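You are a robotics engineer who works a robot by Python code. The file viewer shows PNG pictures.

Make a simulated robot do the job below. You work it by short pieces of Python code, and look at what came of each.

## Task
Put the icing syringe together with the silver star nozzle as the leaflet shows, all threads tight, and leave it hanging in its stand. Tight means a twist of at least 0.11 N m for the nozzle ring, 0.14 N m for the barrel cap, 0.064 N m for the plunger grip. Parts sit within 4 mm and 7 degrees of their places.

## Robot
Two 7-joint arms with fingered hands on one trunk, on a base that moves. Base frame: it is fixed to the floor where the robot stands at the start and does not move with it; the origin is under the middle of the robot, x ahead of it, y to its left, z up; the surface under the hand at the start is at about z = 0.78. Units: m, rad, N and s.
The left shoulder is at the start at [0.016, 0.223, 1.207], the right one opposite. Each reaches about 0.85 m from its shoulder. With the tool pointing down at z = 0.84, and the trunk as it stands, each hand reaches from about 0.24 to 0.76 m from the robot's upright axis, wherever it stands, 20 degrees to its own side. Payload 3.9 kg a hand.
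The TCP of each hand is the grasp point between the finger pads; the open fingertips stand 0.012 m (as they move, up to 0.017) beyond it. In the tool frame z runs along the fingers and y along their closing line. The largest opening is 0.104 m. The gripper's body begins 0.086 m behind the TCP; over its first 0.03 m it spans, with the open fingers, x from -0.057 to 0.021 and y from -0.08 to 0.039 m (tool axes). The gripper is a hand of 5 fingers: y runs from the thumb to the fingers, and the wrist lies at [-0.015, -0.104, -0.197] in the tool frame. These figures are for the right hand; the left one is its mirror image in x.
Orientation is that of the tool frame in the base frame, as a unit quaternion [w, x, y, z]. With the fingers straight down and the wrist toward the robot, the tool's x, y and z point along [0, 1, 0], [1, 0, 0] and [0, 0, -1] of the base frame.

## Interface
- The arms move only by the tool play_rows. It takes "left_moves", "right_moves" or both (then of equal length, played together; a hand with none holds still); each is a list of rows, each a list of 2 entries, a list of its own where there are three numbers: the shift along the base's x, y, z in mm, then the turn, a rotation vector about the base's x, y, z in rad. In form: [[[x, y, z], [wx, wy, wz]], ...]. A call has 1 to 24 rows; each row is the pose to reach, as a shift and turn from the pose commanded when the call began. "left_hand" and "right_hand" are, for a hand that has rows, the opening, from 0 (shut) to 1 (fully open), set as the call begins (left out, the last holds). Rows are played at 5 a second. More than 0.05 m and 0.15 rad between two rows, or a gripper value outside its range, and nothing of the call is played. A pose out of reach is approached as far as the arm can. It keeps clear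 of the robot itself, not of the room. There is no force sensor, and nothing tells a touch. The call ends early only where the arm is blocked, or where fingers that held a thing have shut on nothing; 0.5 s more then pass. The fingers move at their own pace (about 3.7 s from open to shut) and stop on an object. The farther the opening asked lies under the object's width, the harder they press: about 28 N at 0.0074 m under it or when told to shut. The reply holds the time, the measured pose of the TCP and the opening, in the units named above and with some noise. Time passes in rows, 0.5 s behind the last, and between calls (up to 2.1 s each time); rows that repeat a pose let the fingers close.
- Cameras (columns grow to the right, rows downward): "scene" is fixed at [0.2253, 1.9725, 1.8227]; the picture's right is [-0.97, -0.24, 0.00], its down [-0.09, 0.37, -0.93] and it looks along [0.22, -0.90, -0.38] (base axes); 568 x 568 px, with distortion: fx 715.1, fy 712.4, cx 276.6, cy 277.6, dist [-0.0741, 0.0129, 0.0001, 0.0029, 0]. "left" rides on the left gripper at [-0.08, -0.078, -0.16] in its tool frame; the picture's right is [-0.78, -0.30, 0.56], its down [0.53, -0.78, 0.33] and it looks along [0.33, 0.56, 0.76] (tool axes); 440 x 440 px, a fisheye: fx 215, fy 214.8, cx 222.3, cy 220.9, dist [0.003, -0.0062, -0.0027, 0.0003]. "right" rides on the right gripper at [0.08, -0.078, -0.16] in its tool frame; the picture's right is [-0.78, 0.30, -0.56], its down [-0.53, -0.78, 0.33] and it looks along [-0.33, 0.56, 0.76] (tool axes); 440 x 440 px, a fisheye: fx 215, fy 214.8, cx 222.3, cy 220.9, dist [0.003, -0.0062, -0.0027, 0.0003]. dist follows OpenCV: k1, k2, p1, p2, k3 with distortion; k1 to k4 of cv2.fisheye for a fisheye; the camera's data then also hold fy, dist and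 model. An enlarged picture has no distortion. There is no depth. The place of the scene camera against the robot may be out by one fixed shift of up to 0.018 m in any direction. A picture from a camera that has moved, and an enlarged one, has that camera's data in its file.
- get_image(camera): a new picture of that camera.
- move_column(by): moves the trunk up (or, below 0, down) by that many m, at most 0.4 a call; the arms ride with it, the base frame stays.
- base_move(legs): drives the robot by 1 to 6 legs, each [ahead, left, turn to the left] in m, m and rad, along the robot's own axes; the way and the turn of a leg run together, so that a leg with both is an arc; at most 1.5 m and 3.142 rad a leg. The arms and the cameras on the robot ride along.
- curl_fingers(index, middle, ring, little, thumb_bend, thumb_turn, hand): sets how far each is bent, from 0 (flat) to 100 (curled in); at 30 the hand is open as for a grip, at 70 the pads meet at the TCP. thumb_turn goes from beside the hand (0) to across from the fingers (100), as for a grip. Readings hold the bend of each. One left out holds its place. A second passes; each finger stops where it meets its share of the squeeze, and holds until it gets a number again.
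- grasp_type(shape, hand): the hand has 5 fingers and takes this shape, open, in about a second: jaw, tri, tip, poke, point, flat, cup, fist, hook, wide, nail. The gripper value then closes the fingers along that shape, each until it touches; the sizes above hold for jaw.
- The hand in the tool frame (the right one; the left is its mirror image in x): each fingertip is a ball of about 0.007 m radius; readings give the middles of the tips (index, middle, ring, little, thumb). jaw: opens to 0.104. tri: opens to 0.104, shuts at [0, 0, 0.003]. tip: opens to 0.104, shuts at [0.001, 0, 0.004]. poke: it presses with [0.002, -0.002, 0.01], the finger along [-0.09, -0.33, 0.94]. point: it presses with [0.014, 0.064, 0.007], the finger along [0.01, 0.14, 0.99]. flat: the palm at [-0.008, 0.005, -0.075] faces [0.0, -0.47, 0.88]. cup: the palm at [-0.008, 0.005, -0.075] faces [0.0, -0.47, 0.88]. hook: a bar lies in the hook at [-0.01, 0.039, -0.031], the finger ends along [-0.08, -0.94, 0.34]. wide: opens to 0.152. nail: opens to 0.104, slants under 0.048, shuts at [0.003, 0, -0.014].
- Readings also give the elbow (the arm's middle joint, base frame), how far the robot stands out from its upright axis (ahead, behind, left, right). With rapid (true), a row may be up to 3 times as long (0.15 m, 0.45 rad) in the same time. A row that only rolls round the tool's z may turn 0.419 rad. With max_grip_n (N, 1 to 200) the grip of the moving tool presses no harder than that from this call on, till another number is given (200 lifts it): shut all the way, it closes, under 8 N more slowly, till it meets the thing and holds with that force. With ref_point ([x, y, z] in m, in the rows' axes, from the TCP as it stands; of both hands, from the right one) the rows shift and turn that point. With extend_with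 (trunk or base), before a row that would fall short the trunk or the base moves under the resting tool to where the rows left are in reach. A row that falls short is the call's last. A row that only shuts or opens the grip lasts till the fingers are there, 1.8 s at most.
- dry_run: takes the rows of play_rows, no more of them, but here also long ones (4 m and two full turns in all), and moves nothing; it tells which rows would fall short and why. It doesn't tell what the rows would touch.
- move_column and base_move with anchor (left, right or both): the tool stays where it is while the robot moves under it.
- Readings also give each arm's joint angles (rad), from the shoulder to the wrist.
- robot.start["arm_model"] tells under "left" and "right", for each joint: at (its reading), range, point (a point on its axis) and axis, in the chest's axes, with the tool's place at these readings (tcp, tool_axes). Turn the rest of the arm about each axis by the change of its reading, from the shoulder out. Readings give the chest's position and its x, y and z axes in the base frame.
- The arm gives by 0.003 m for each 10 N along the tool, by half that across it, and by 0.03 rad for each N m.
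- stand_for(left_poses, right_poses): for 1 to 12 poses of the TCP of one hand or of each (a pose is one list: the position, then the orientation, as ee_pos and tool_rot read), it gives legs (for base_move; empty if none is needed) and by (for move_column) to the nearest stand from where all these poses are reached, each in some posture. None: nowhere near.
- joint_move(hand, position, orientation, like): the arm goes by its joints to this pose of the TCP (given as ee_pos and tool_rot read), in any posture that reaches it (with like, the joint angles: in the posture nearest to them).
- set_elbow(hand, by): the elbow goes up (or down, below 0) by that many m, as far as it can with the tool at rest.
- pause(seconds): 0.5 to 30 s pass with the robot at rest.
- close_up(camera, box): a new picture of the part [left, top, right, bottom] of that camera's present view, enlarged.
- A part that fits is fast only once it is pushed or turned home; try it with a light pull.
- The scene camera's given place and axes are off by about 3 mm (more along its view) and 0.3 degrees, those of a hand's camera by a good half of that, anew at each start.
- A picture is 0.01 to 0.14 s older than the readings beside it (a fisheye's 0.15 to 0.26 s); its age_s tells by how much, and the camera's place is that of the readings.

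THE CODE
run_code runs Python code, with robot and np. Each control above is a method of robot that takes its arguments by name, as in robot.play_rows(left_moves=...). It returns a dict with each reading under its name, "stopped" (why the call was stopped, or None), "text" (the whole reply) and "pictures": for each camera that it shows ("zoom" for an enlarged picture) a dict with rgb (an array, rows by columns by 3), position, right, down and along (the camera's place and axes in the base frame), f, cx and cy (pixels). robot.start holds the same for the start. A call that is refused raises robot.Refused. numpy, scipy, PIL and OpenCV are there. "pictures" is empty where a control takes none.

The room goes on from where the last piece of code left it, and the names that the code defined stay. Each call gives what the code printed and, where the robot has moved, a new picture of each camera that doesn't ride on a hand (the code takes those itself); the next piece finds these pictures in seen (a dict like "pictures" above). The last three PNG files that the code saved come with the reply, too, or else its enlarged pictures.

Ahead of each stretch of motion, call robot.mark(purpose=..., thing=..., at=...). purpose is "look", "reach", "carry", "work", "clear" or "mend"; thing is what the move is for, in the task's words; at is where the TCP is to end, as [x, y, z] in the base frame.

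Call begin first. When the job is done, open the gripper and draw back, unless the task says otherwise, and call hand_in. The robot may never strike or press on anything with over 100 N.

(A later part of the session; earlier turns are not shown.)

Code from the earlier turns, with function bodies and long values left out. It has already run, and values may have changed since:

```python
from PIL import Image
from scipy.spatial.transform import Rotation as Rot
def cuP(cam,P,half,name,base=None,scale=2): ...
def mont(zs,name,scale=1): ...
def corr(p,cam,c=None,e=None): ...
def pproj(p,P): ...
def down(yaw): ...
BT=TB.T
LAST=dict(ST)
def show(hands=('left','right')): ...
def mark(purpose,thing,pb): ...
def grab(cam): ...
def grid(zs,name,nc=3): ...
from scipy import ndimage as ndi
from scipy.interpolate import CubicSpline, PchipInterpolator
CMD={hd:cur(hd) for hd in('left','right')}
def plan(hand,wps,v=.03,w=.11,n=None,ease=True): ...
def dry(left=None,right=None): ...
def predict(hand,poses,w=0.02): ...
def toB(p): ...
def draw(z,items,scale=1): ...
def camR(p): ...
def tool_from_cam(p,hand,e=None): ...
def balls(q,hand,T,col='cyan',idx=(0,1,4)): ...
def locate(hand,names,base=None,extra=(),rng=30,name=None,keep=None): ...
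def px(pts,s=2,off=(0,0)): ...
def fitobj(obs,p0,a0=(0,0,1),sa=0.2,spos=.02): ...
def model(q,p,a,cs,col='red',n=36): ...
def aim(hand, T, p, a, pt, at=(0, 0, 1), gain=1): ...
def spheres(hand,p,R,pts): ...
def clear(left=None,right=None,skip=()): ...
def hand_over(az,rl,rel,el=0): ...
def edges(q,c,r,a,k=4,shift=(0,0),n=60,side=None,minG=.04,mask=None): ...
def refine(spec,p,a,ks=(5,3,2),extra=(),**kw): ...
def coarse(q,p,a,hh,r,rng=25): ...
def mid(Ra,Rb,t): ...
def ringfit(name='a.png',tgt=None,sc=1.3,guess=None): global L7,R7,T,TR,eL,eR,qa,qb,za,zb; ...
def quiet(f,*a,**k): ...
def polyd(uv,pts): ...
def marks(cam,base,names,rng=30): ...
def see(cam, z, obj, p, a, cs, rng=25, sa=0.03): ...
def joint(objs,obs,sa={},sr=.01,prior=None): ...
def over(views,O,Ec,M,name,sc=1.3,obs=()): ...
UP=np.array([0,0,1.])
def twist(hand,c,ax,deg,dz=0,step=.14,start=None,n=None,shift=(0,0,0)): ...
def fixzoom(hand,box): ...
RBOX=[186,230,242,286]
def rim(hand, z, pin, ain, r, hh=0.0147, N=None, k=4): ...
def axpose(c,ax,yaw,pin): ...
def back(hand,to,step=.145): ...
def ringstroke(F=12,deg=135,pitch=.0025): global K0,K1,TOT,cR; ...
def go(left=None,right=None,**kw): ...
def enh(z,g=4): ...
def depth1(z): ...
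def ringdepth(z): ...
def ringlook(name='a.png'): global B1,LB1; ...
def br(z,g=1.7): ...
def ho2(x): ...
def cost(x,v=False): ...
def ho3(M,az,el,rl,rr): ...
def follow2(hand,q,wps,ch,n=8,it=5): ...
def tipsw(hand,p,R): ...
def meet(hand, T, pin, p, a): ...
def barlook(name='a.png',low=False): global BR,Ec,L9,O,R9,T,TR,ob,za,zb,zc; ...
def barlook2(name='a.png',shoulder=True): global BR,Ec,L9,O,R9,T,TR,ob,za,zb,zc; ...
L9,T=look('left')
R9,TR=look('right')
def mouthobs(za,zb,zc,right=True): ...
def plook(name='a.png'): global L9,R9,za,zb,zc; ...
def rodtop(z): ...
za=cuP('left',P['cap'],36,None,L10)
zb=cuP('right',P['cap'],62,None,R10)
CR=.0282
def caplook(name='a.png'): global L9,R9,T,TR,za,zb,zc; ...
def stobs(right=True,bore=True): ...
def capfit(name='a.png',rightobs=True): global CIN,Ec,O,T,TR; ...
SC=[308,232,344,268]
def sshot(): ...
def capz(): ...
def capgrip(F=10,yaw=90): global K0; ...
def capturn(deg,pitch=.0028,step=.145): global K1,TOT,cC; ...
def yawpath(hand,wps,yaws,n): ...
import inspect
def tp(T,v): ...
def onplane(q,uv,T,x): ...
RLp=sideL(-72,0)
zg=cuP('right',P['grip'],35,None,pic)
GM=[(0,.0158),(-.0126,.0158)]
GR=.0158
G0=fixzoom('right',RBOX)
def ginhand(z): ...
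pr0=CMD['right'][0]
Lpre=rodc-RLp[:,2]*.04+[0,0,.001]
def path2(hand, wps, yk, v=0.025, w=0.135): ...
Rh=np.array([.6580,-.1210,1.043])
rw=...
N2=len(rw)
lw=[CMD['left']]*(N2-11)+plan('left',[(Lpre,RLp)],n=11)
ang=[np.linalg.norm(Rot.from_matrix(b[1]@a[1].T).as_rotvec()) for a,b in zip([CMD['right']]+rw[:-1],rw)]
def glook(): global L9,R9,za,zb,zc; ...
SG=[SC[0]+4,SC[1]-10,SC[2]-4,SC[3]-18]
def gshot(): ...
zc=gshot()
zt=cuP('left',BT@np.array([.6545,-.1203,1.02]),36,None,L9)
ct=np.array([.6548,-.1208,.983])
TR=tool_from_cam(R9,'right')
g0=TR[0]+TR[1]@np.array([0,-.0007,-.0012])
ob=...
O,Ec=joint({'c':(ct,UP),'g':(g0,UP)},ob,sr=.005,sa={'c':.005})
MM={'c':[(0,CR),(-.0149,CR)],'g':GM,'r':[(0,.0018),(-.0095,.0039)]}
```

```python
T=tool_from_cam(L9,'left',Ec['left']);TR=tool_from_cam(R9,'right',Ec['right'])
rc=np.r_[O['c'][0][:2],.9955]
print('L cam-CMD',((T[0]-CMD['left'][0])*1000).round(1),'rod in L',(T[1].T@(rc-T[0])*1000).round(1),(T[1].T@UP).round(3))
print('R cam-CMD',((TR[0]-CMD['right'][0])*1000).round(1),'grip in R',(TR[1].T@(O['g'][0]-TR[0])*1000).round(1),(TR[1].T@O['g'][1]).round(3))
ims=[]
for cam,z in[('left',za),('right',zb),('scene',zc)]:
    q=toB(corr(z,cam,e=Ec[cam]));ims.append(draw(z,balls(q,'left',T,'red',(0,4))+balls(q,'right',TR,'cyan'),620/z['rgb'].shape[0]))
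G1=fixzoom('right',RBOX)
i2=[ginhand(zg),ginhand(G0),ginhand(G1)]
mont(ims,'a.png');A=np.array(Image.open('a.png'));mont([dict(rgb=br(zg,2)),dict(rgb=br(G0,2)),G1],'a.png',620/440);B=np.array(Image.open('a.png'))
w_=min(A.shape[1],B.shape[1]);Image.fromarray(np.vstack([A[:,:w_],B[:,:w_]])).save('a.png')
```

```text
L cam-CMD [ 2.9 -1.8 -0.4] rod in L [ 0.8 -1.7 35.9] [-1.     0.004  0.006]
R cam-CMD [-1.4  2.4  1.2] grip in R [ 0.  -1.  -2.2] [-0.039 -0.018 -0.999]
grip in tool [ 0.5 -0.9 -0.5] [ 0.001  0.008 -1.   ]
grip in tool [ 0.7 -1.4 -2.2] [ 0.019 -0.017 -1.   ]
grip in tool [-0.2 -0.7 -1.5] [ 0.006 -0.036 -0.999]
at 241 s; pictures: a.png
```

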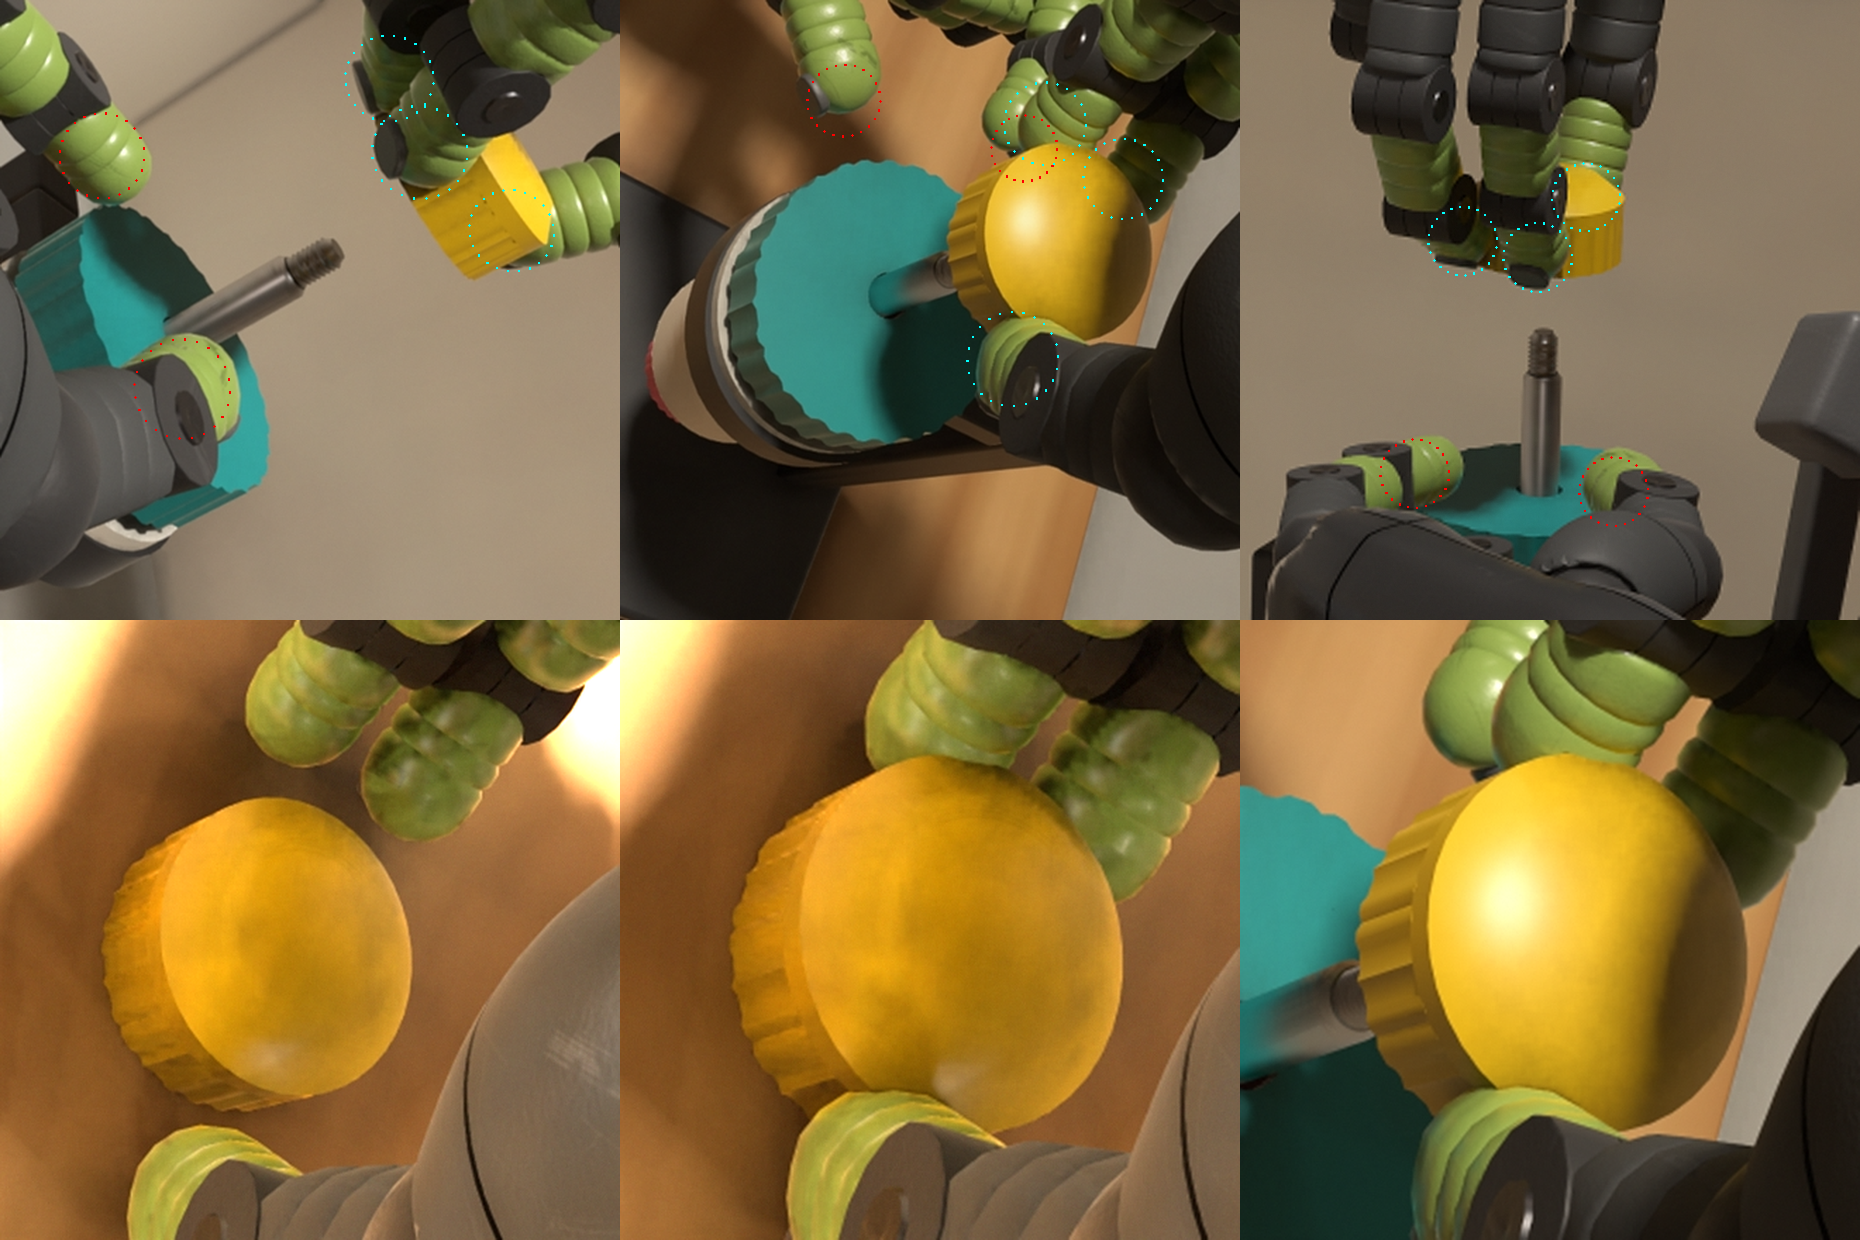

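```python
src=inspect.getsource(joint).replace('def joint(','def joint2(').replace("for c in cams: r.append(Ec[c]/(np.array([.0013]*3+[.0015]*3) if c!='scene' else np.array([.0003]*3+[.00005]*3)))","for c in cams: r.append(np.tile(Ec[c]/(np.array([.0012]*3+[.0015]*3) if c!='scene' else np.array([.0003]*3+[.00005]*3))/4,64))")
exec(src)
def rodsil(cam,z,p,a,hs,rad=.0039,k=7,e=None,obj='r'):
    q=toB(corr(z,cam,e=e));im=ndi.gaussian_filter(np.log(z['rgb'].astype(float)+20),(.7,.7,0));o=[]
    ch=np.stack([(im[...,0]-im[...,2])*3,(im[...,1]-im[...,2])*3,im.mean(2)*.6],2)
    for hh in hs:
        c=p+hh*a;nn=np.cross(c-q['position'],a);nn/=np.linalg.norm(nn);u0,u1,u2=pproj(q,np.array([c-rad*nn,c+rad*nn,c+.001*a]));m=(u0+u1)/2
        t=(u2-m)/np.linalg.norm(u2-m);d=np.array([t[1],-t[0]]);hw=abs((u1-u0)@d)/2
        s=np.arange(-hw-k-2,hw+k+2,.25)
        v=np.mean([np.stack([ndi.map_coordinates(ch[...,c_],(m+s[:,None]*d+j*t)[:,::-1].T,order=1) for c_ in range(3)],1) for j in range(-3,4)],0)
        g=ndi.gaussian_filter1d(np.linalg.norm(np.gradient(v,.25,axis=0),axis=1),3);sh=np.arange(-k,k,.25)
        sc=np.sqrt(np.interp(sh-hw,s,g))+np.sqrt(np.interp(sh+hw,s,g));b=sh[sc.argmax()];o+=[m+(b-hw)*d,m+(b+hw)*d]
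    return [(cam,z,obj,None,rad,np.array(o))]
r0=O['r'][0]
ob2=ob+rodsil('left',zt,r0,UP,[-.012,-.015,-.018],e=Ec['left'])+rodsil('scene',zc,r0,UP,[-.012,-.016,-.02,-.028,-.032])+rodsil('right',zb,r0,UP,[-.014,-.018,-.022],e=Ec['right'])
O,Ec=joint2({'c':(ct,UP),'g':(g0,UP),'r':(r0,UP)},ob2,sr=.005,sa={'c':.005,'r':.005,'g':.02},prior=lambda O:np.r_[(O['r'][0][2]-O['c'][0][2]-.0345)/.0001])
T=tool_from_cam(L9,'left',Ec['left']);TR=tool_from_cam(R9,'right',Ec['right'])
rc=O['r'][0]-O['r'][1]*.022
print('L cam-CMD',((T[0]-CMD['left'][0])*1000).round(1),'rod in L',(T[1].T@(rc-T[0])*1000).round(1),(T[1].T@UP).round(3))
print('R cam-CMD',((TR[0]-CMD['right'][0])*1000).round(1),'grip in R',(TR[1].T@(O['g'][0]-TR[0])*1000).round(1),(TR[1].T@O['g'][1]).round(3))
ims=[]
for cam,z in[('left',zt),('right',zb),('scene',zc)]:
    q=toB(corr(z,cam,e=Ec[cam]));it=balls(q,'left',T,'red',(0,4))+[(o[5],'white') for o in ob2 if o[1] is z]
    for n,col in zip(MM,['blue','lime','red']): it+=model(q,*O[n],MM[n],col)
    ims.append(draw(z,it,620/z['rgb'].shape[0]))
mont(ims,'a.png')
```

```text
c [ 0.6544 -0.1183  0.9829] [0.005 0.    1.   ]
g [ 0.6566 -0.119   1.0465] [ 0.023 -0.035  0.999]
r [ 0.6544 -0.1179  1.0174] [-0.002 -0.001  1.   ]
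  rad {'c28.2': 28.0, 'g15.8': 15.86, 'r3.9': 3.9} {'left': [1.4, -1.2, 1.2, 0.7, 1.0, -0.6], 'right': [-0.4, -0.7, 0.6, 0.3, 0.9, -0.4], 'scene': [0.1, 0.1, -0.0, -0.0, 0.0, -0.0]}
  rms [('l', 'c', 0.8), ('l', 'c', 1.2), ('r', 'c', 0.9), ('r', 'c', 0.8), ('s', 'c', 1.5), ('r', 'g', 0.3), ('r', 'g', 1.2), ('s', 'g', 1.6), ('s', 'g', 1.3), ('l', 'g', 1.3), ('l', 'g', 1.1), ('l', 'r', 0.6), ('s', 'r', 0.6), ('r', 'r', 0.2)]
L cam-CMD [ 2.4 -1.1 -0.1] rod in L [ 0.9 -1.5 36. ] [-1.     0.001 -0.001]
R cam-CMD [-1.2  3.1  1.1] grip in R [ 0.2 -1.1 -2.4] [-0.023 -0.021 -1.   ]
at 241 s; pictures: a.png
```

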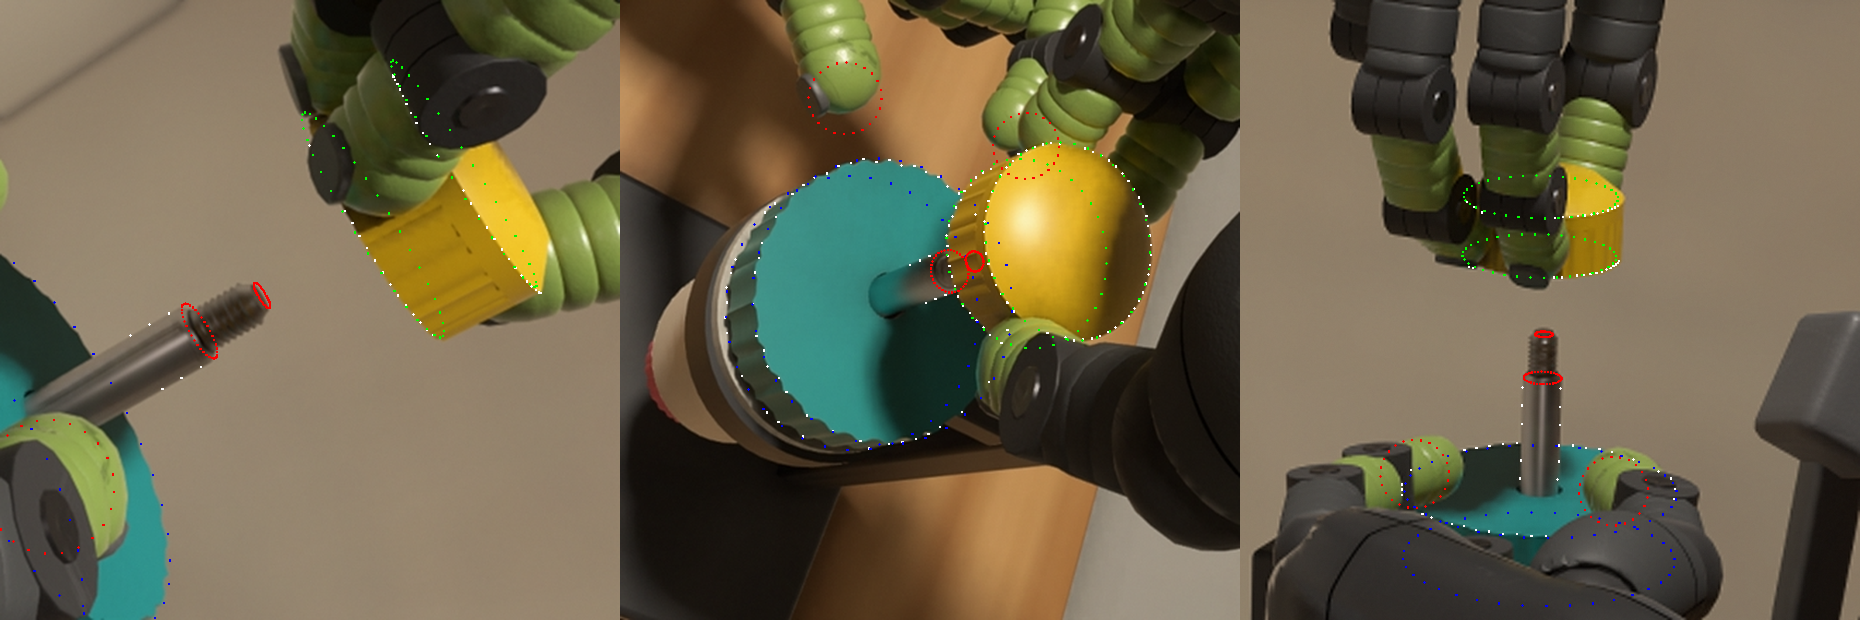

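```python
def pt(cam,z,obj,uv,off=0,W=620):
    s=W/z['rgb'].shape[0];return [(cam,z,obj,0,0,np.array([[(uv[0]-off+.5)/s-.5,(uv[1]+.5)/s-.5]]))]
ob3=ob2+pt('right',zb,'i',(849,81),620)+pt('right',zb,'t',(1019,116),620)+pt('scene',zc,'i',(1432,468.5),1240)+pt('scene',zc,'t',(1619,487),1240)+pt('left',za,'i',(110,164))+pt('left',za,'t',(188,385))
ti=[T[0]+T[1]@np.array(LAST['left_fingertips'][i]) for i in(0,4)]
O,Ec=joint2({'c':(ct,UP),'g':(g0,UP),'r':(r0,UP),'i':(ti[0],UP),'t':(ti[1],UP)},ob3,sr=.005,sa={'c':.005,'r':.005,'g':.02},prior=lambda O:np.r_[(O['r'][0][2]-O['c'][0][2]-.0345)/.0001])
T=tool_from_cam(L9,'left',Ec['left']);TR=tool_from_cam(R9,'right',Ec['right'])
rc=O['r'][0]-O['r'][1]*.022
print('L cam-CMD',((T[0]-CMD['left'][0])*1000).round(1),'rod in L',(T[1].T@(rc-T[0])*1000).round(1),[(T[1].T@(O[k][0]-T[0])*1000).round(1) for k in 'it'])
print('R cam-CMD',((TR[0]-CMD['right'][0])*1000).round(1),'grip in R',(TR[1].T@(O['g'][0]-TR[0])*1000).round(1),(TR[1].T@O['g'][1]).round(3))
print('rod - tip mid in L',T[1].T@(rc-(O['i'][0]+O['t'][0])/2)*1000,'grip bottom - rod tip',(O['g'][0]-.0126*O['g'][1]-O['r'][0])*1000)
```

```text
c [ 0.6544 -0.1184  0.9828] [0.004 0.    1.   ]
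g [ 0.6566 -0.1191  1.0465] [ 0.023 -0.035  0.999]
r [ 0.6545 -0.118   1.0173] [-0.002 -0.001  1.   ]
i [ 0.6532 -0.073   1.0023] [-0. -0.  1.]
t [ 0.6273 -0.0956  0.9959] [ 0. -0.  1.]
  rad {'c28.2': 28.02, 'g15.8': 15.88, 'r3.9': 3.9} {'left': [1.3, -1.2, 1.2, 0.7, 1.0, -0.8], 'right': [-0.4, -0.6, 0.4, 0.3, 1.0, -0.3], 'scene': [0.0, 0.1, -0.0, -0.0, 0.0, -0.0]}
  rms [('l', 'c', 0.9), ('l', 'c', 1.2), ('r', 'c', 0.9), ('r', 'c', 0.8), ('s', 'c', 1.6), ('r', 'g', 0.3), ('r', 'g', 1.2), ('s', 'g', 1.6), ('s', 'g', 1.3), ('l', 'g', 1.3), ('l', 'g', 1.1), ('l', 'r', 0.6), ('s', 'r', 0.5), ('r', 'r', 0.2), ('r', 'i', 160.2), ('r', 't', 171.5), ('s', 'i', 20.1), ('s', 't', 11.3), ('l', 'i', 1.5), ('l', 't', 0.7)]
L cam-CMD [ 2.4 -1.  -0.1] rod in L [ 1.  -1.4 36.1] [array([-5.9, 11.5, -7. ]), array([  0.4, -20.2,   6.3])]
R cam-CMD [-1.2  3.   1.3] grip in R [ 0.2 -1.  -2.2] [-0.023 -0.021 -1.   ]
rod - tip mid in L [ 3.728   2.9222 36.4748] grip bottom - rod tip [ 1.8767 -0.6515 16.574 ]
at 241 s; pictures: none, as the robot has not moved
```

```python
ob3=ob2+pt('right',zb,'t',(846,78),620)+pt('right',zb,'i',(1017,118),620)+pt('scene',zc,'i',(1432,468.5),1240)+pt('scene',zc,'t',(1619,487),1240)+pt('left',za,'i',(110,164))+pt('left',za,'t',(188,385))
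O,Ec=joint2({'c':(ct,UP),'g':(g0,UP),'r':(r0,UP),'i':(ti[0],UP),'t':(ti[1],UP)},ob3,sr=.005,sa={'c':.005,'r':.005,'g':.02},prior=lambda O:np.r_[(O['r'][0][2]-O['c'][0][2]-.0345)/.0001])
T=tool_from_cam(L9,'left',Ec['left']);TR=tool_from_cam(R9,'right',Ec['right'])
rc=O['r'][0]-O['r'][1]*.022
print('L cam-CMD',((T[0]-CMD['left'][0])*1000).round(1),'rod in L',(T[1].T@(rc-T[0])*1000).round(1),[(T[1].T@(O[k][0]-T[0])*1000).round(1) for k in 'it'])
print('R cam-CMD',((TR[0]-CMD['right'][0])*1000).round(1),'grip in R',(TR[1].T@(O['g'][0]-TR[0])*1000).round(1),(TR[1].T@O['g'][1]).round(3))
print('rod - tip mid in L',T[1].T@(rc-(O['i'][0]+O['t'][0])/2)*1000,'grip bottom - rod tip',(O['g'][0]-.0126*O['g'][1]-O['r'][0])*1000)
```

```text
c [ 0.6544 -0.1184  0.9828] [0.004 0.001 1.   ]
g [ 0.6566 -0.1192  1.0465] [ 0.024 -0.035  0.999]
r [ 0.6545 -0.1181  1.0173] [-0.002 -0.001  1.   ]
i [ 0.6591 -0.078   0.9995] [0. 0. 1.]
t [ 0.623  -0.0903  0.9986] [-0. -0.  1.]
  rad {'c28.2': 28.02, 'g15.8': 15.87, 'r3.9': 3.9} {'left': [1.3, -1.2, 1.0, 0.8, 1.1, -0.6], 'right': [-0.4, -0.5, 0.6, 0.2, 0.9, -0.3], 'scene': [0.0, 0.1, -0.0, -0.0, 0.0, -0.0]}
  rms [('l', 'c', 0.8), ('l', 'c', 1.2), ('r', 'c', 0.9), ('r', 'c', 0.8), ('s', 'c', 1.6), ('r', 'g', 0.3), ('r', 'g', 1.3), ('s', 'g', 1.5), ('s', 'g', 1.2), ('l', 'g', 1.3), ('l', 'g', 1.1), ('l', 'r', 0.6), ('s', 'r', 0.6), ('r', 'r', 0.3), ('r', 't', 0.1), ('r', 'i', 0.3), ('s', 'i', 0.9), ('s', 't', 1.8), ('l', 'i', 2.1), ('l', 't', 2.0)]
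L cam-CMD [ 2.3 -0.9 -0.1] rod in L [ 1.1 -1.4 36.3] [array([-3.1, 15.6, -0.3]), array([ -2.3, -22.6,  -0. ])]
R cam-CMD [-1.1  2.9  1.1] grip in R [ 0.2 -1.1 -2.4] [-0.024 -0.021 -0.999]
rod - tip mid in L [ 3.7628  2.1362 36.4322] grip bottom - rod tip [ 1.8439 -0.6652 16.5918]
at 241 s; pictures: none, as the robot has not moved
```

```python
Lg=(CMD['left'][0]+RLp@np.array([.003,.0008,.036]),RLp)
ga=O['g'][1]*.8+UP*.2;ga/=np.linalg.norm(ga)
gb=O['g'][0]-.0126*O['g'][1]
tg=aim('right',TR,gb,ga,O['r'][0]+[0,0,.004])
mark('reach','plunger rod',Lg[0])
go(left=plan('left',[Lg],n=6),right=plan('right',[tg],n=6))
glook();zc=gshot();zt=cuP('left',BT@np.array([.6545,-.1203,1.012]),36,None,L9)
mont([zt,zb,dict(rgb=np.array(Image.fromarray(zc['rgb']).resize((440,440),Image.LANCZOS)))],'a.png',1.41)
```

```text
l m-c [-0.3  0.2 -0.6] [ 2.5 -1.3  3.1] w 0.024 el [0.42 0.32 0.89] [0.698, -2.094]
r m-c [-0.8  1.9  0.6] [12.5  2.5 -1.8] w 0.023 el [ 0.37 -0.25  1.16] [3.84, -0.349]
at 242 s; pictures: scene, a.png
```

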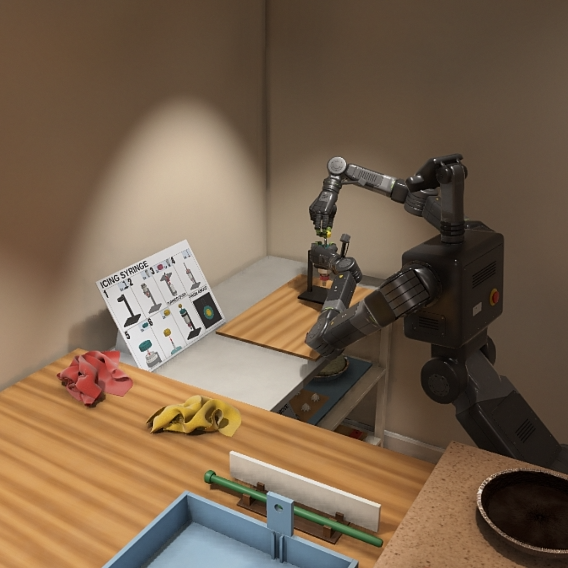

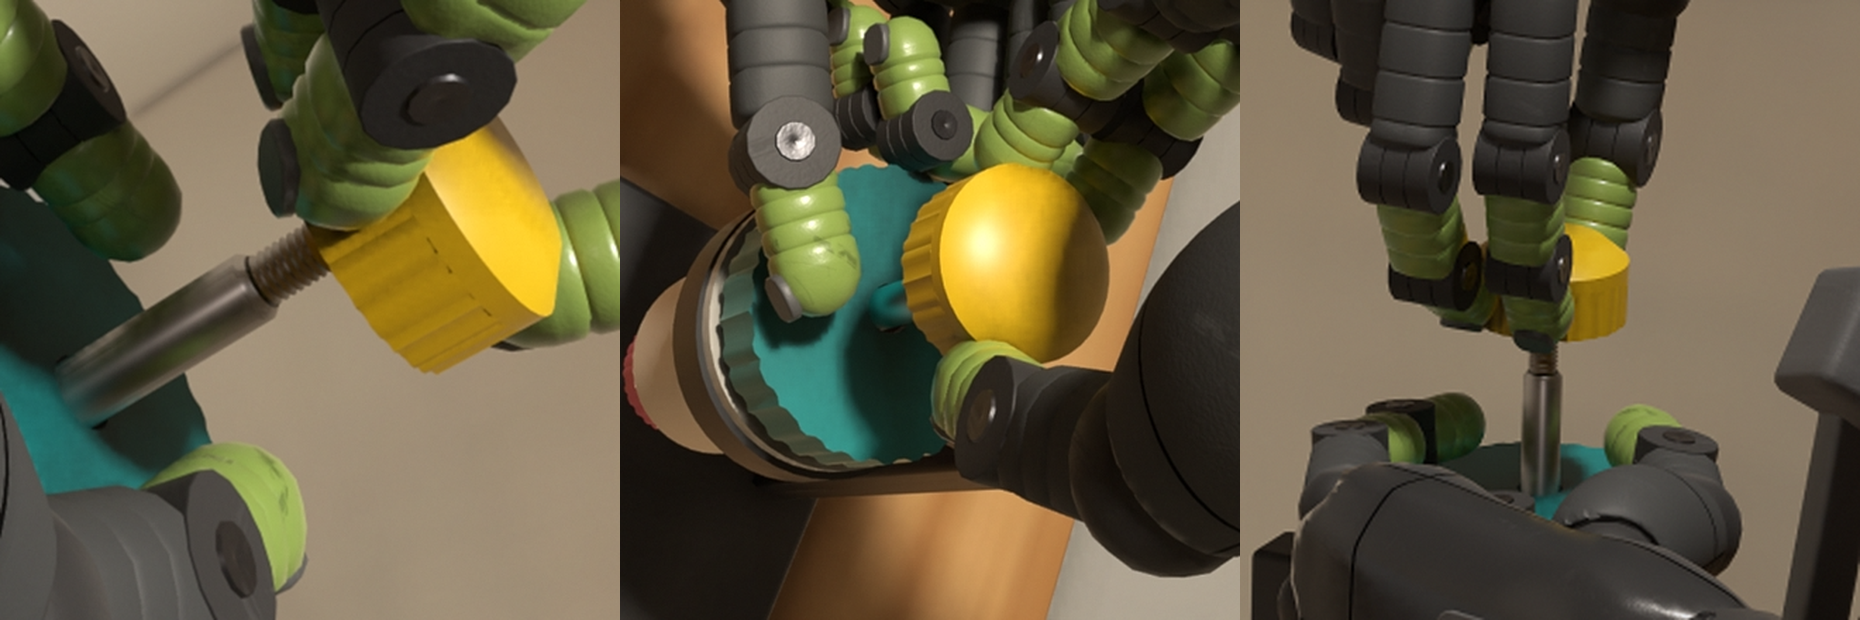

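```python
RT=O['r'][0].copy();CT=O['c'][0].copy();GIN=(TR[1].T@(O['g'][0]-TR[0]),TR[1].T@ga)
g1=RT+[0,0,.0166]
ob=see('right',zb,'c',CT,UP,[(0,CR),(-.0149,CR,1)],rng=25,sa=.005)+see('left',za,'c',CT,UP,[(0,CR),(-.0149,CR,1)],rng=25,sa=.005)
ob+=see('right',zb,'g',g1,UP,[(0,GR),(-.0126,GR,1)])+see('scene',zc,'g',g1,UP,[(-.0126,GR,1,lambda u:u[0]>305),(0,GR,1,lambda u:u[0]>310)],rng=0)
ob+=rodsil('left',zt,RT,UP,[-.012,-.016,-.02,-.026],k=16,e=Ec['left'])+rodsil('scene',zc,RT,UP,[-.012,-.016,-.02,-.028,-.032])
ob+=pt('right',zb,'t',(819,277),620)+pt('scene',zc,'i',(1455,422),1240)+pt('scene',zc,'t',(1640,440),1240)+pt('left',zt,'i',(125,205))+pt('left',zt,'t',(230,520))
ti=[RT+[0,0,-.022]+RLp[:,1]*s for s in(.018,-.02)]
O,Ec=joint2({'c':(CT,UP),'g':(g1,UP),'r':(RT,UP),'i':(ti[0],UP),'t':(ti[1],UP)},ob,sr=.005,sa={'c':.005,'r':.005,'g':.02},prior=lambda O:np.r_[(O['r'][0]-O['c'][0]-(RT-CT))/.0001])
rc=O['r'][0]-O['r'][1]*.022
print('tips rel rod',[(RLp.T@(O[k][0]-rc)*1000).round(1) for k in 'it'],'grip bottom - rod tip',(O['g'][0]-.0126*O['g'][1]-O['r'][0])*1000)
def shw(views,ob):
    ims=[]
    for cam,z in views:
        q=toB(corr(z,cam,e=Ec[cam]));it=[(o[5],'white') for o in ob if o[1] is z and len(o[5])]
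        for n,col in zip(MM,['blue','lime','red']):
            if n in O: it+=model(q,*O[n],MM[n],col)
        ims.append(draw(z,it,620/z['rgb'].shape[0]))
    mont(ims,'a.png')
shw([('left',zt),('right',zb),('scene',zc)],ob)
```

```text
c [ 0.6557 -0.1191  0.9832] [0.003 0.006 1.   ]
g [ 0.6537 -0.1198  1.0339] [-0.003 -0.007  1.   ]
r [ 0.6556 -0.1187  1.0177] [ 0.006 -0.002  1.   ]
i [ 0.6725 -0.1136  0.9964] [ 0. -0.  1.]
t [ 0.6355 -0.1254  0.9955] [-0.  0.  1.]
  rad {'c28.2': 28.08, 'g15.8': 15.83, 'r3.9': 3.9} {'left': [1.5, -0.1, 0.6, 0.1, 0.4, 0.1], 'right': [-1.5, -1.1, -0.5, 0.4, -1.1, 0.4], 'scene': [-0.1, 0.1, 0.0, -0.0, -0.0, 0.0]}
  rms [('r', 'c', 0.7), ('r', 'c', 1.0), ('l', 'c', 0.9), ('r', 'g', 0.4), ('r', 'g', 0.5), ('s', 'g', 1.3), ('s', 'g', 0.8), ('l', 'r', 0.6), ('s', 'r', 1.5), ('r', 't', 2.2), ('s', 'i', 0.5), ('s', 't', 0.4), ('l', 'i', 0.3), ('l', 't', 0.6)]
tips rel rod [array([-0.7, 17.7,  0.5]), array([  0.2, -21.1,   0.3])] grip bottom - rod tip [-1.8029 -1.0271  3.5327]
at 242 s; pictures: a.png
```

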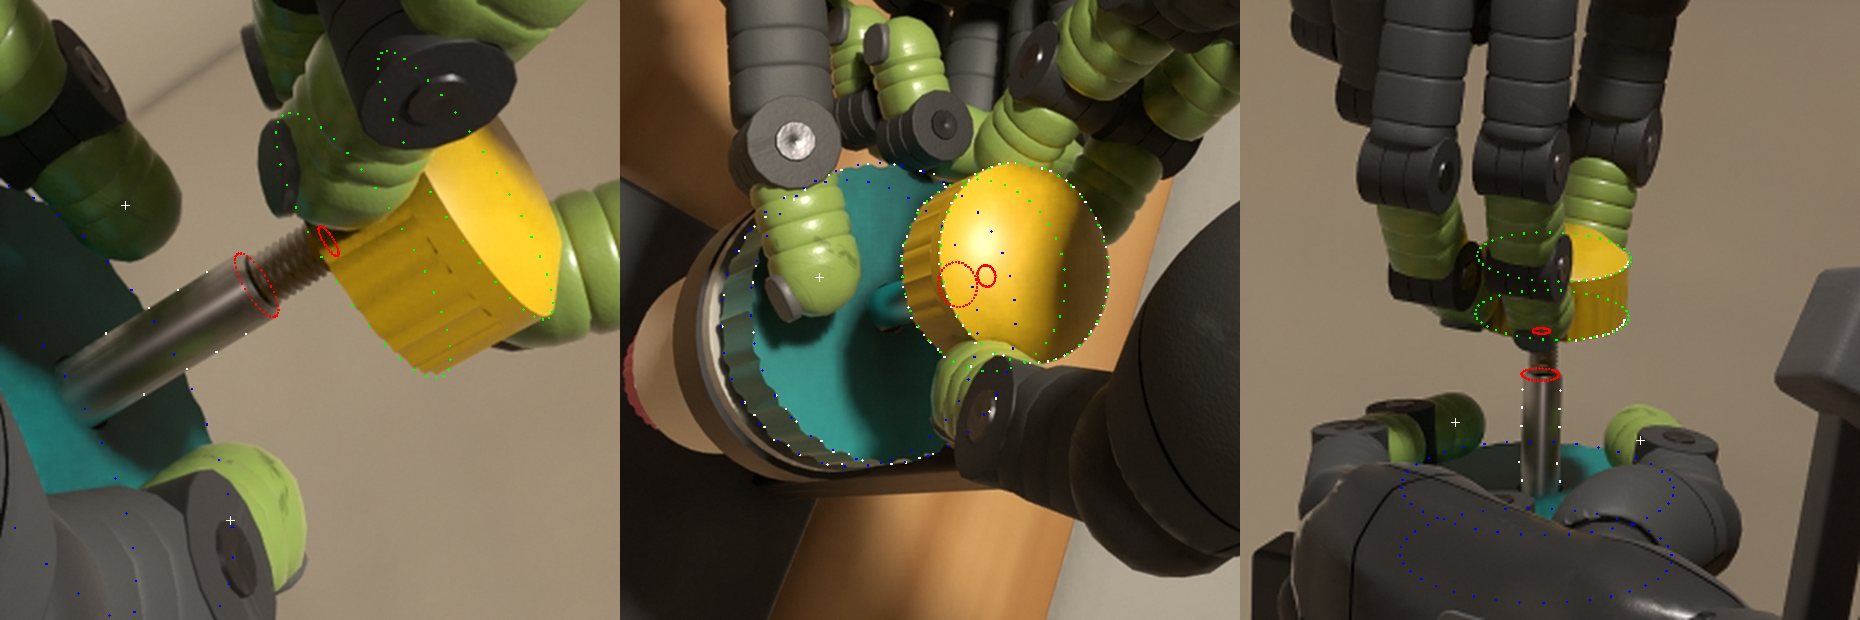

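```python
zc0=zc
Lg=(CMD['left'][0]+RLp@np.array([.0005,.0007,0]),RLp)
tg=(CMD['right'][0]+[.0016,.0009,-.0015],CMD['right'][1])
go(left=[Lg]*6,right=plan('right',[tg],n=3)+[tg]*3,left_hand=0,max_grip_n=20)
show(['left','right'])
def gfit(dz,views=True):
    global O,Ec,zc,zt,ob,TR
    glook();zc=gshot();zt=cuP('left',BT@np.array([.6545,-.1203,1.012]),36,None,L9)
    g1=RT+[0,0,.0126+dz]
    ob=see('right',zb,'c',CT,UP,[(0,CR),(-.0149,CR,1)],rng=25,sa=.005)+see('left',za,'c',CT,UP,[(0,CR),(-.0149,CR,1)],rng=25,sa=.005)
    ob+=see('right',zb,'g',g1,UP,[(0,GR),(-.0126,GR,1)])+see('scene',zc,'g',g1,UP,[(-.0126,GR,1,lambda u:u[0]>305),(0,GR,1,lambda u:u[0]>310)],rng=0)
    ob+=rodsil('left',zt,RT,UP,[-.0115,-.013,-.0145],k=16,e=Ec['left'])+rodsil('scene',zc,RT,UP,[-.012,-.0135,-.031,-.032])
    pr=lambda O:np.r_[(O['r'][0]-O['c'][0]-(RT-CT))/[.0003,.0003,.0001]]
    kw=dict(sr=.005,sa={'c':.005,'r':.005,'g':.02},prior=pr)
    O,Ec=quiet(joint2,{'c':(CT,UP),'g':(g1,UP),'r':(RT,UP)},ob,**kw)
    q=toB(corr(zt,'left',e=Ec['left']));ob+=[('left',zt,'g',hh,GR,edges(q,O['g'][0]+hh*O['g'][1],GR,O['g'][1],5,side=1,mask=lambda u:np.ptp(zt['rgb'][int(u[1]),int(min(u[0]+6,439))].astype(int)[[0,2]])>90 and zt['rgb'][int(u[1]),int(min(u[0]+6,439)),0]>zt['rgb'][int(u[1]),int(min(u[0]+6,439)),1])) for hh in(0,-.0126)]
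    O,Ec=joint2(O,ob,**kw);TR=tool_from_cam(R9,'right',Ec['right'])
    print('grip bottom - rod tip',(O['g'][0]-.0126*O['g'][1]-O['r'][0])*1000,'in R',(TR[1].T@(O['g'][0]-TR[0])*1000).round(1),(TR[1].T@O['g'][1]).round(3))
    shw([('left',zt),('right',zb),('scene',zc)],ob)
gfit(.002)
```

```text
l m-c [ 1.1  1.3 -1.2] [2.6 1.9 4.1] w 0.002 el [0.42 0.32 0.89] [0.698, -2.094]
r m-c [0.4 0.6 2. ] [ 5.2 -2.6 -1.8] w 0.0196 el [ 0.37 -0.25  1.16] [3.84, -0.349]
t 244.8 stopped None base [0.1553, 0.1305, -0.458] chest [0.1119 0.1694 1.1059]
left p [ 0.6558 -0.1148  0.9918] z [ 0.313 -0.95  -0.003] y [ 0.95   0.313 -0.001] w 0.002 elbow [0.422 0.316 0.887]
   q [0.922, -0.021, -1.059, 1.562, -0.475, -0.838, 2.63] bend [70.0, 100.0, 100.0, 100.0, 67.0, 100.0]
   tips [[-2.2, 5.9, 3.9], [8.6, -3.0, -57.8], [24.6, -5.5, -64.4], [36.9, -6.2, -69.9], [-0.1, -11.5, 3.2]]
right p [ 0.658  -0.1186  1.0309] z [ 0.022 -0.023 -0.999] y [ 0.002  1.    -0.023] w 0.0196 elbow [ 0.373 -0.247  1.158]
   q [1.869, 0.518, -1.489, 0.848, 2.189, -1.655, -1.304] bend [61.0, 63.0, 100.0, 100.0, 60.0, 100.0]
   tips [[10.5, 18.5, 4.4], [-8.7, 17.1, 4.0], [-26.1, -4.0, -66.3], [-37.4, -5.1, -71.1], [0.1, -19.7, 2.8]]
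c [ 0.6526 -0.1224  0.9796] [ 0.003 -0.005  1.   ]
g [ 0.6538 -0.1164  1.0337] [-0.026  0.017  1.   ]
r [ 0.6545 -0.1211  1.0141] [-0.004 -0.003  1.   ]
  rad {'c28.2': 28.63, 'g15.8': 15.78, 'r3.9': 3.9} {'left': [-0.2, 3.7, 0.1, -1.0, -0.0, -0.2], 'right': [-0.1, -1.3, 0.0, 0.5, 0.4, -0.1], 'scene': [-0.2, -0.1, 0.0, 0.0, -0.0, -0.0]}
  rms [('r', 'c', 0.8), ('r', 'c', 0.9), ('l', 'c', 1.4), ('l', 'c', 1.1), ('r', 'g', 0.2), ('r', 'g', 0.5), ('s', 'g', 0.4), ('s', 'g', 0.3), ('l', 'r', 13.3), ('s', 'r', 0.2), ('l', 'g', 1.7)]
grip bottom - rod tip [-0.4437  4.4466  6.9284] in R [ 1.  -0.6 -2.5] [ 0.004 -0.005 -1.   ]
at 245 s; pictures: scene, a.png
```

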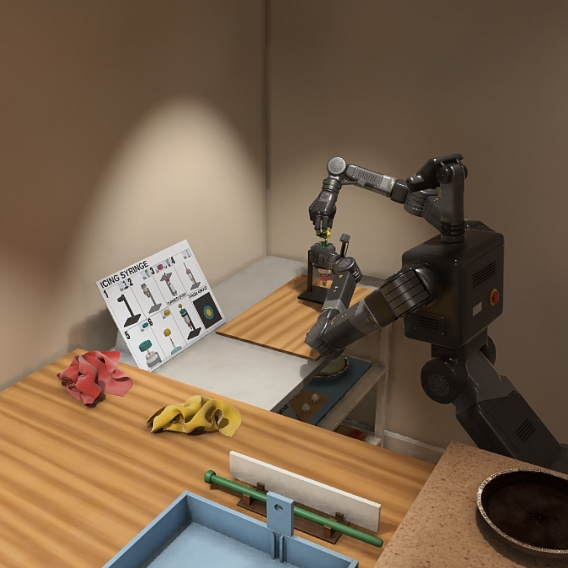

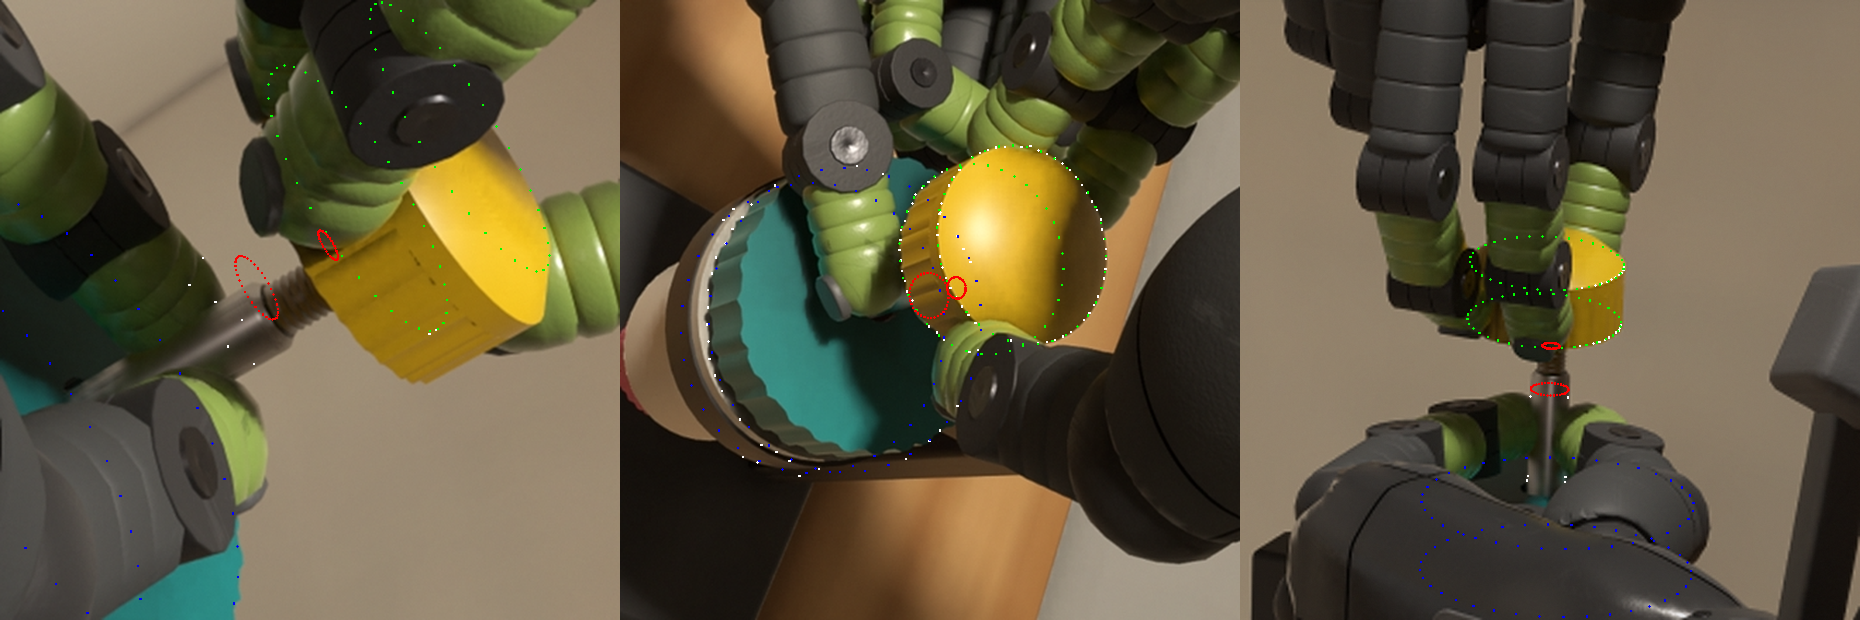

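```python
S1=sshot();G2=fixzoom('right',RBOX)
def up(z,g=1.5,W=620): return np.array(Image.fromarray(br(z,g) if isinstance(z,dict) else z).resize((W,W),Image.LANCZOS))
grid([up(zc0),up(zc),up(zb),up(za),up(G1,1),up(ginhand(G2))],'b.png')
```

```text
grip in tool [ 0.6 -0.4 -2. ] [ 0.007 -0.007 -1.   ]
at 245 s; pictures: b.png
```

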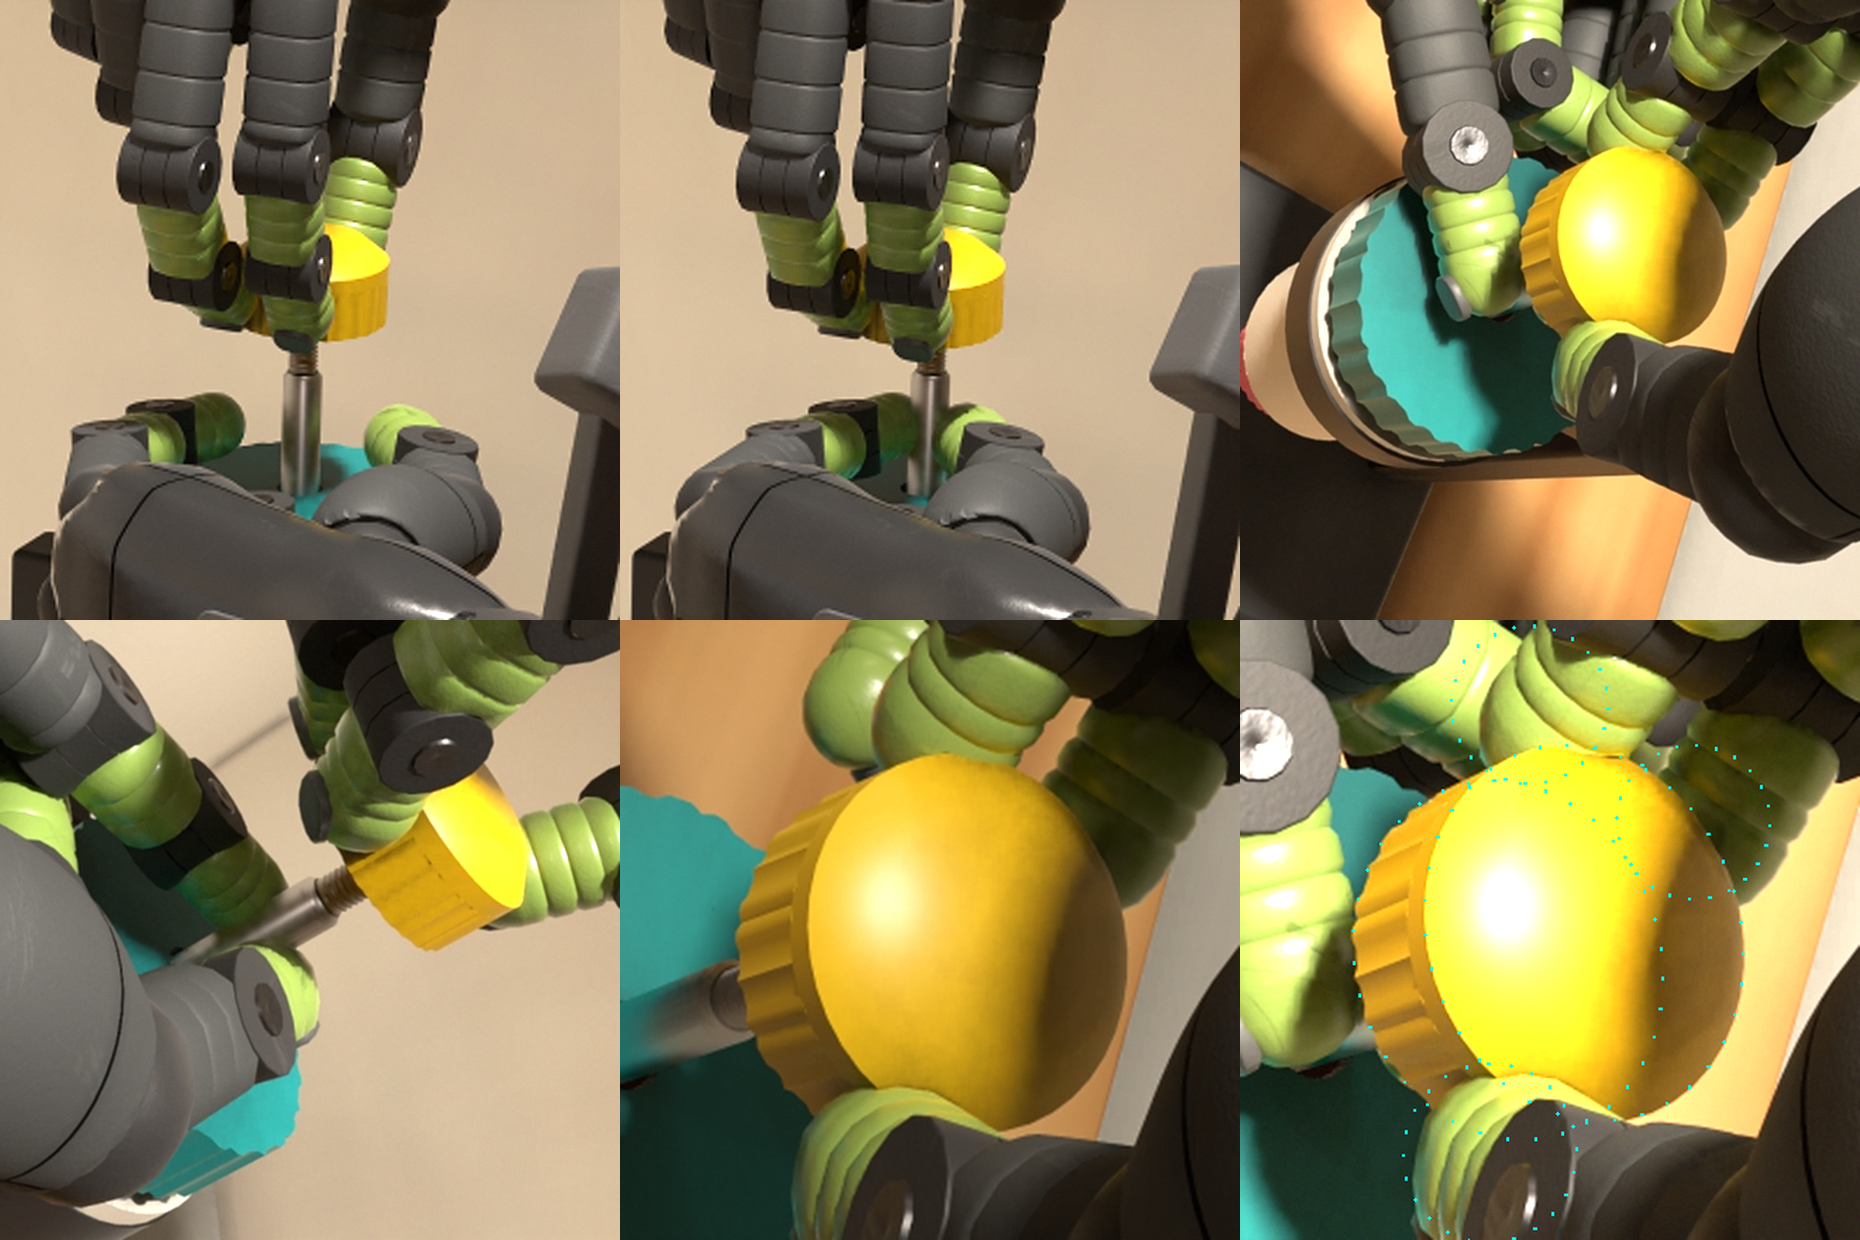

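```python
def chan(z,kind):
    a=ndi.gaussian_filter(z['rgb'].astype(float),(.6,.6,0));R_,G_,B_=a[...,0],a[...,1],a[...,2]
    if kind=='teal': t=np.clip(((B_-R_)/(B_+R_+10)+.1)/.6,0,1)
    else: t=np.clip(((R_-B_)/(R_+B_+10)-.35)/.25,0,1)*np.clip((R_-G_)/(R_+G_+10)/.08,0,1)
    o=dict(z);o['rgb']=np.repeat((20*np.exp(2.5*t)-20)[...,None],3,2).astype(np.uint8);return o
def seec(cam,z,kind,*a,**k): return [(o[0],z)+o[2:] for o in see(cam,chan(z,kind),*a,**k)]
def gfit(dz,new=True,rodsh=(0,0,0)):
    global O,Ec,zc,zt,ob,TR
    if new: glook();zc=gshot();zt=cuP('left',BT@np.array([.6545,-.1203,1.012]),36,None,L9)
    g1=RT+[0,0,.0126+dz]
    ob=seec('right',zb,'teal','c',CT,UP,[(0,CR,1)],rng=25,sa=.003)
    ob+=see('right',zb,'g',g1,UP,[(0,GR),(-.0126,GR,1)])+see('scene',zc,'g',g1,UP,[(-.0126,GR,1,lambda u:u[0]>305),(0,GR,1,lambda u:u[0]>310)],rng=0)
    ob+=seec('left',zt,'yel','g',g1,UP,[(-.0126,GR,1,lambda u:u[1]>200)],rng=0)
    ob+=rodsil('left',zt,RT+rodsh,UP,[-.0115,-.013],k=14)+rodsil('scene',zc,RT+rodsh,UP,[-.0115,-.013])
    pr=lambda O:np.r_[(O['r'][0]-O['c'][0]-(RT-CT))/[.0007,.0007,.0001],(O['c'][0][2]-.983+.33*(O['c'][0]-CT)@np.array([.5,-.87,0]))/.0002]
    kw=dict(sr=.003,sa={'c':.004,'r':.005,'g':.02},prior=pr)
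    O,Ec=joint2({'c':(CT,UP),'g':(g1,UP),'r':(RT,UP)},ob,**kw);TR=tool_from_cam(R9,'right',Ec['right'])
    print('grip bottom - rod tip',(O['g'][0]-.0126*O['g'][1]-O['r'][0])*1000,'in R',(TR[1].T@(O['g'][0]-TR[0])*1000).round(1),(TR[1].T@O['g'][1]).round(3))
    shw([('left',zt),('right',zb),('scene',zc)],ob)
qs=toB(corr(zc,'scene'));d=RT-qs['position'];print('scene dir',d/np.linalg.norm(d[:2]))
gfit(.002,False,(-.002,-.001,0))
```

```text
scene dir [ 0.4427 -0.8967 -0.3474]
c [ 0.6553 -0.1194  0.9826] [-0. -0.  1.]
g [ 0.6542 -0.1177  1.0329] [-0.022  0.013  1.   ]
r [ 0.6538 -0.1199  1.0171] [0. 0. 1.]
  rad {'c28.2': 28.16, 'g15.8': 15.8, 'r3.9': 3.9} {'left': [0.7, -0.6, 0.0, 0.2, 0.2, -0.0], 'right': [-0.4, -0.0, -0.4, -0.0, -0.2, 0.0], 'scene': [-0.0, 0.1, 0.0, -0.0, -0.0, 0.0]}
  rms [('r', 'c', 0.7), ('r', 'g', 0.2), ('r', 'g', 0.4), ('s', 'g', 0.3), ('s', 'g', 0.3), ('l', 'g', 0.6), ('l', 'r', 0.5), ('s', 'r', 0.1)]
grip bottom - rod tip [0.7013 2.0454 3.238 ] in R [ 0.8 -0.4 -2.2] [ 0.   -0.01 -1.  ]
at 245 s; pictures: a.png
```

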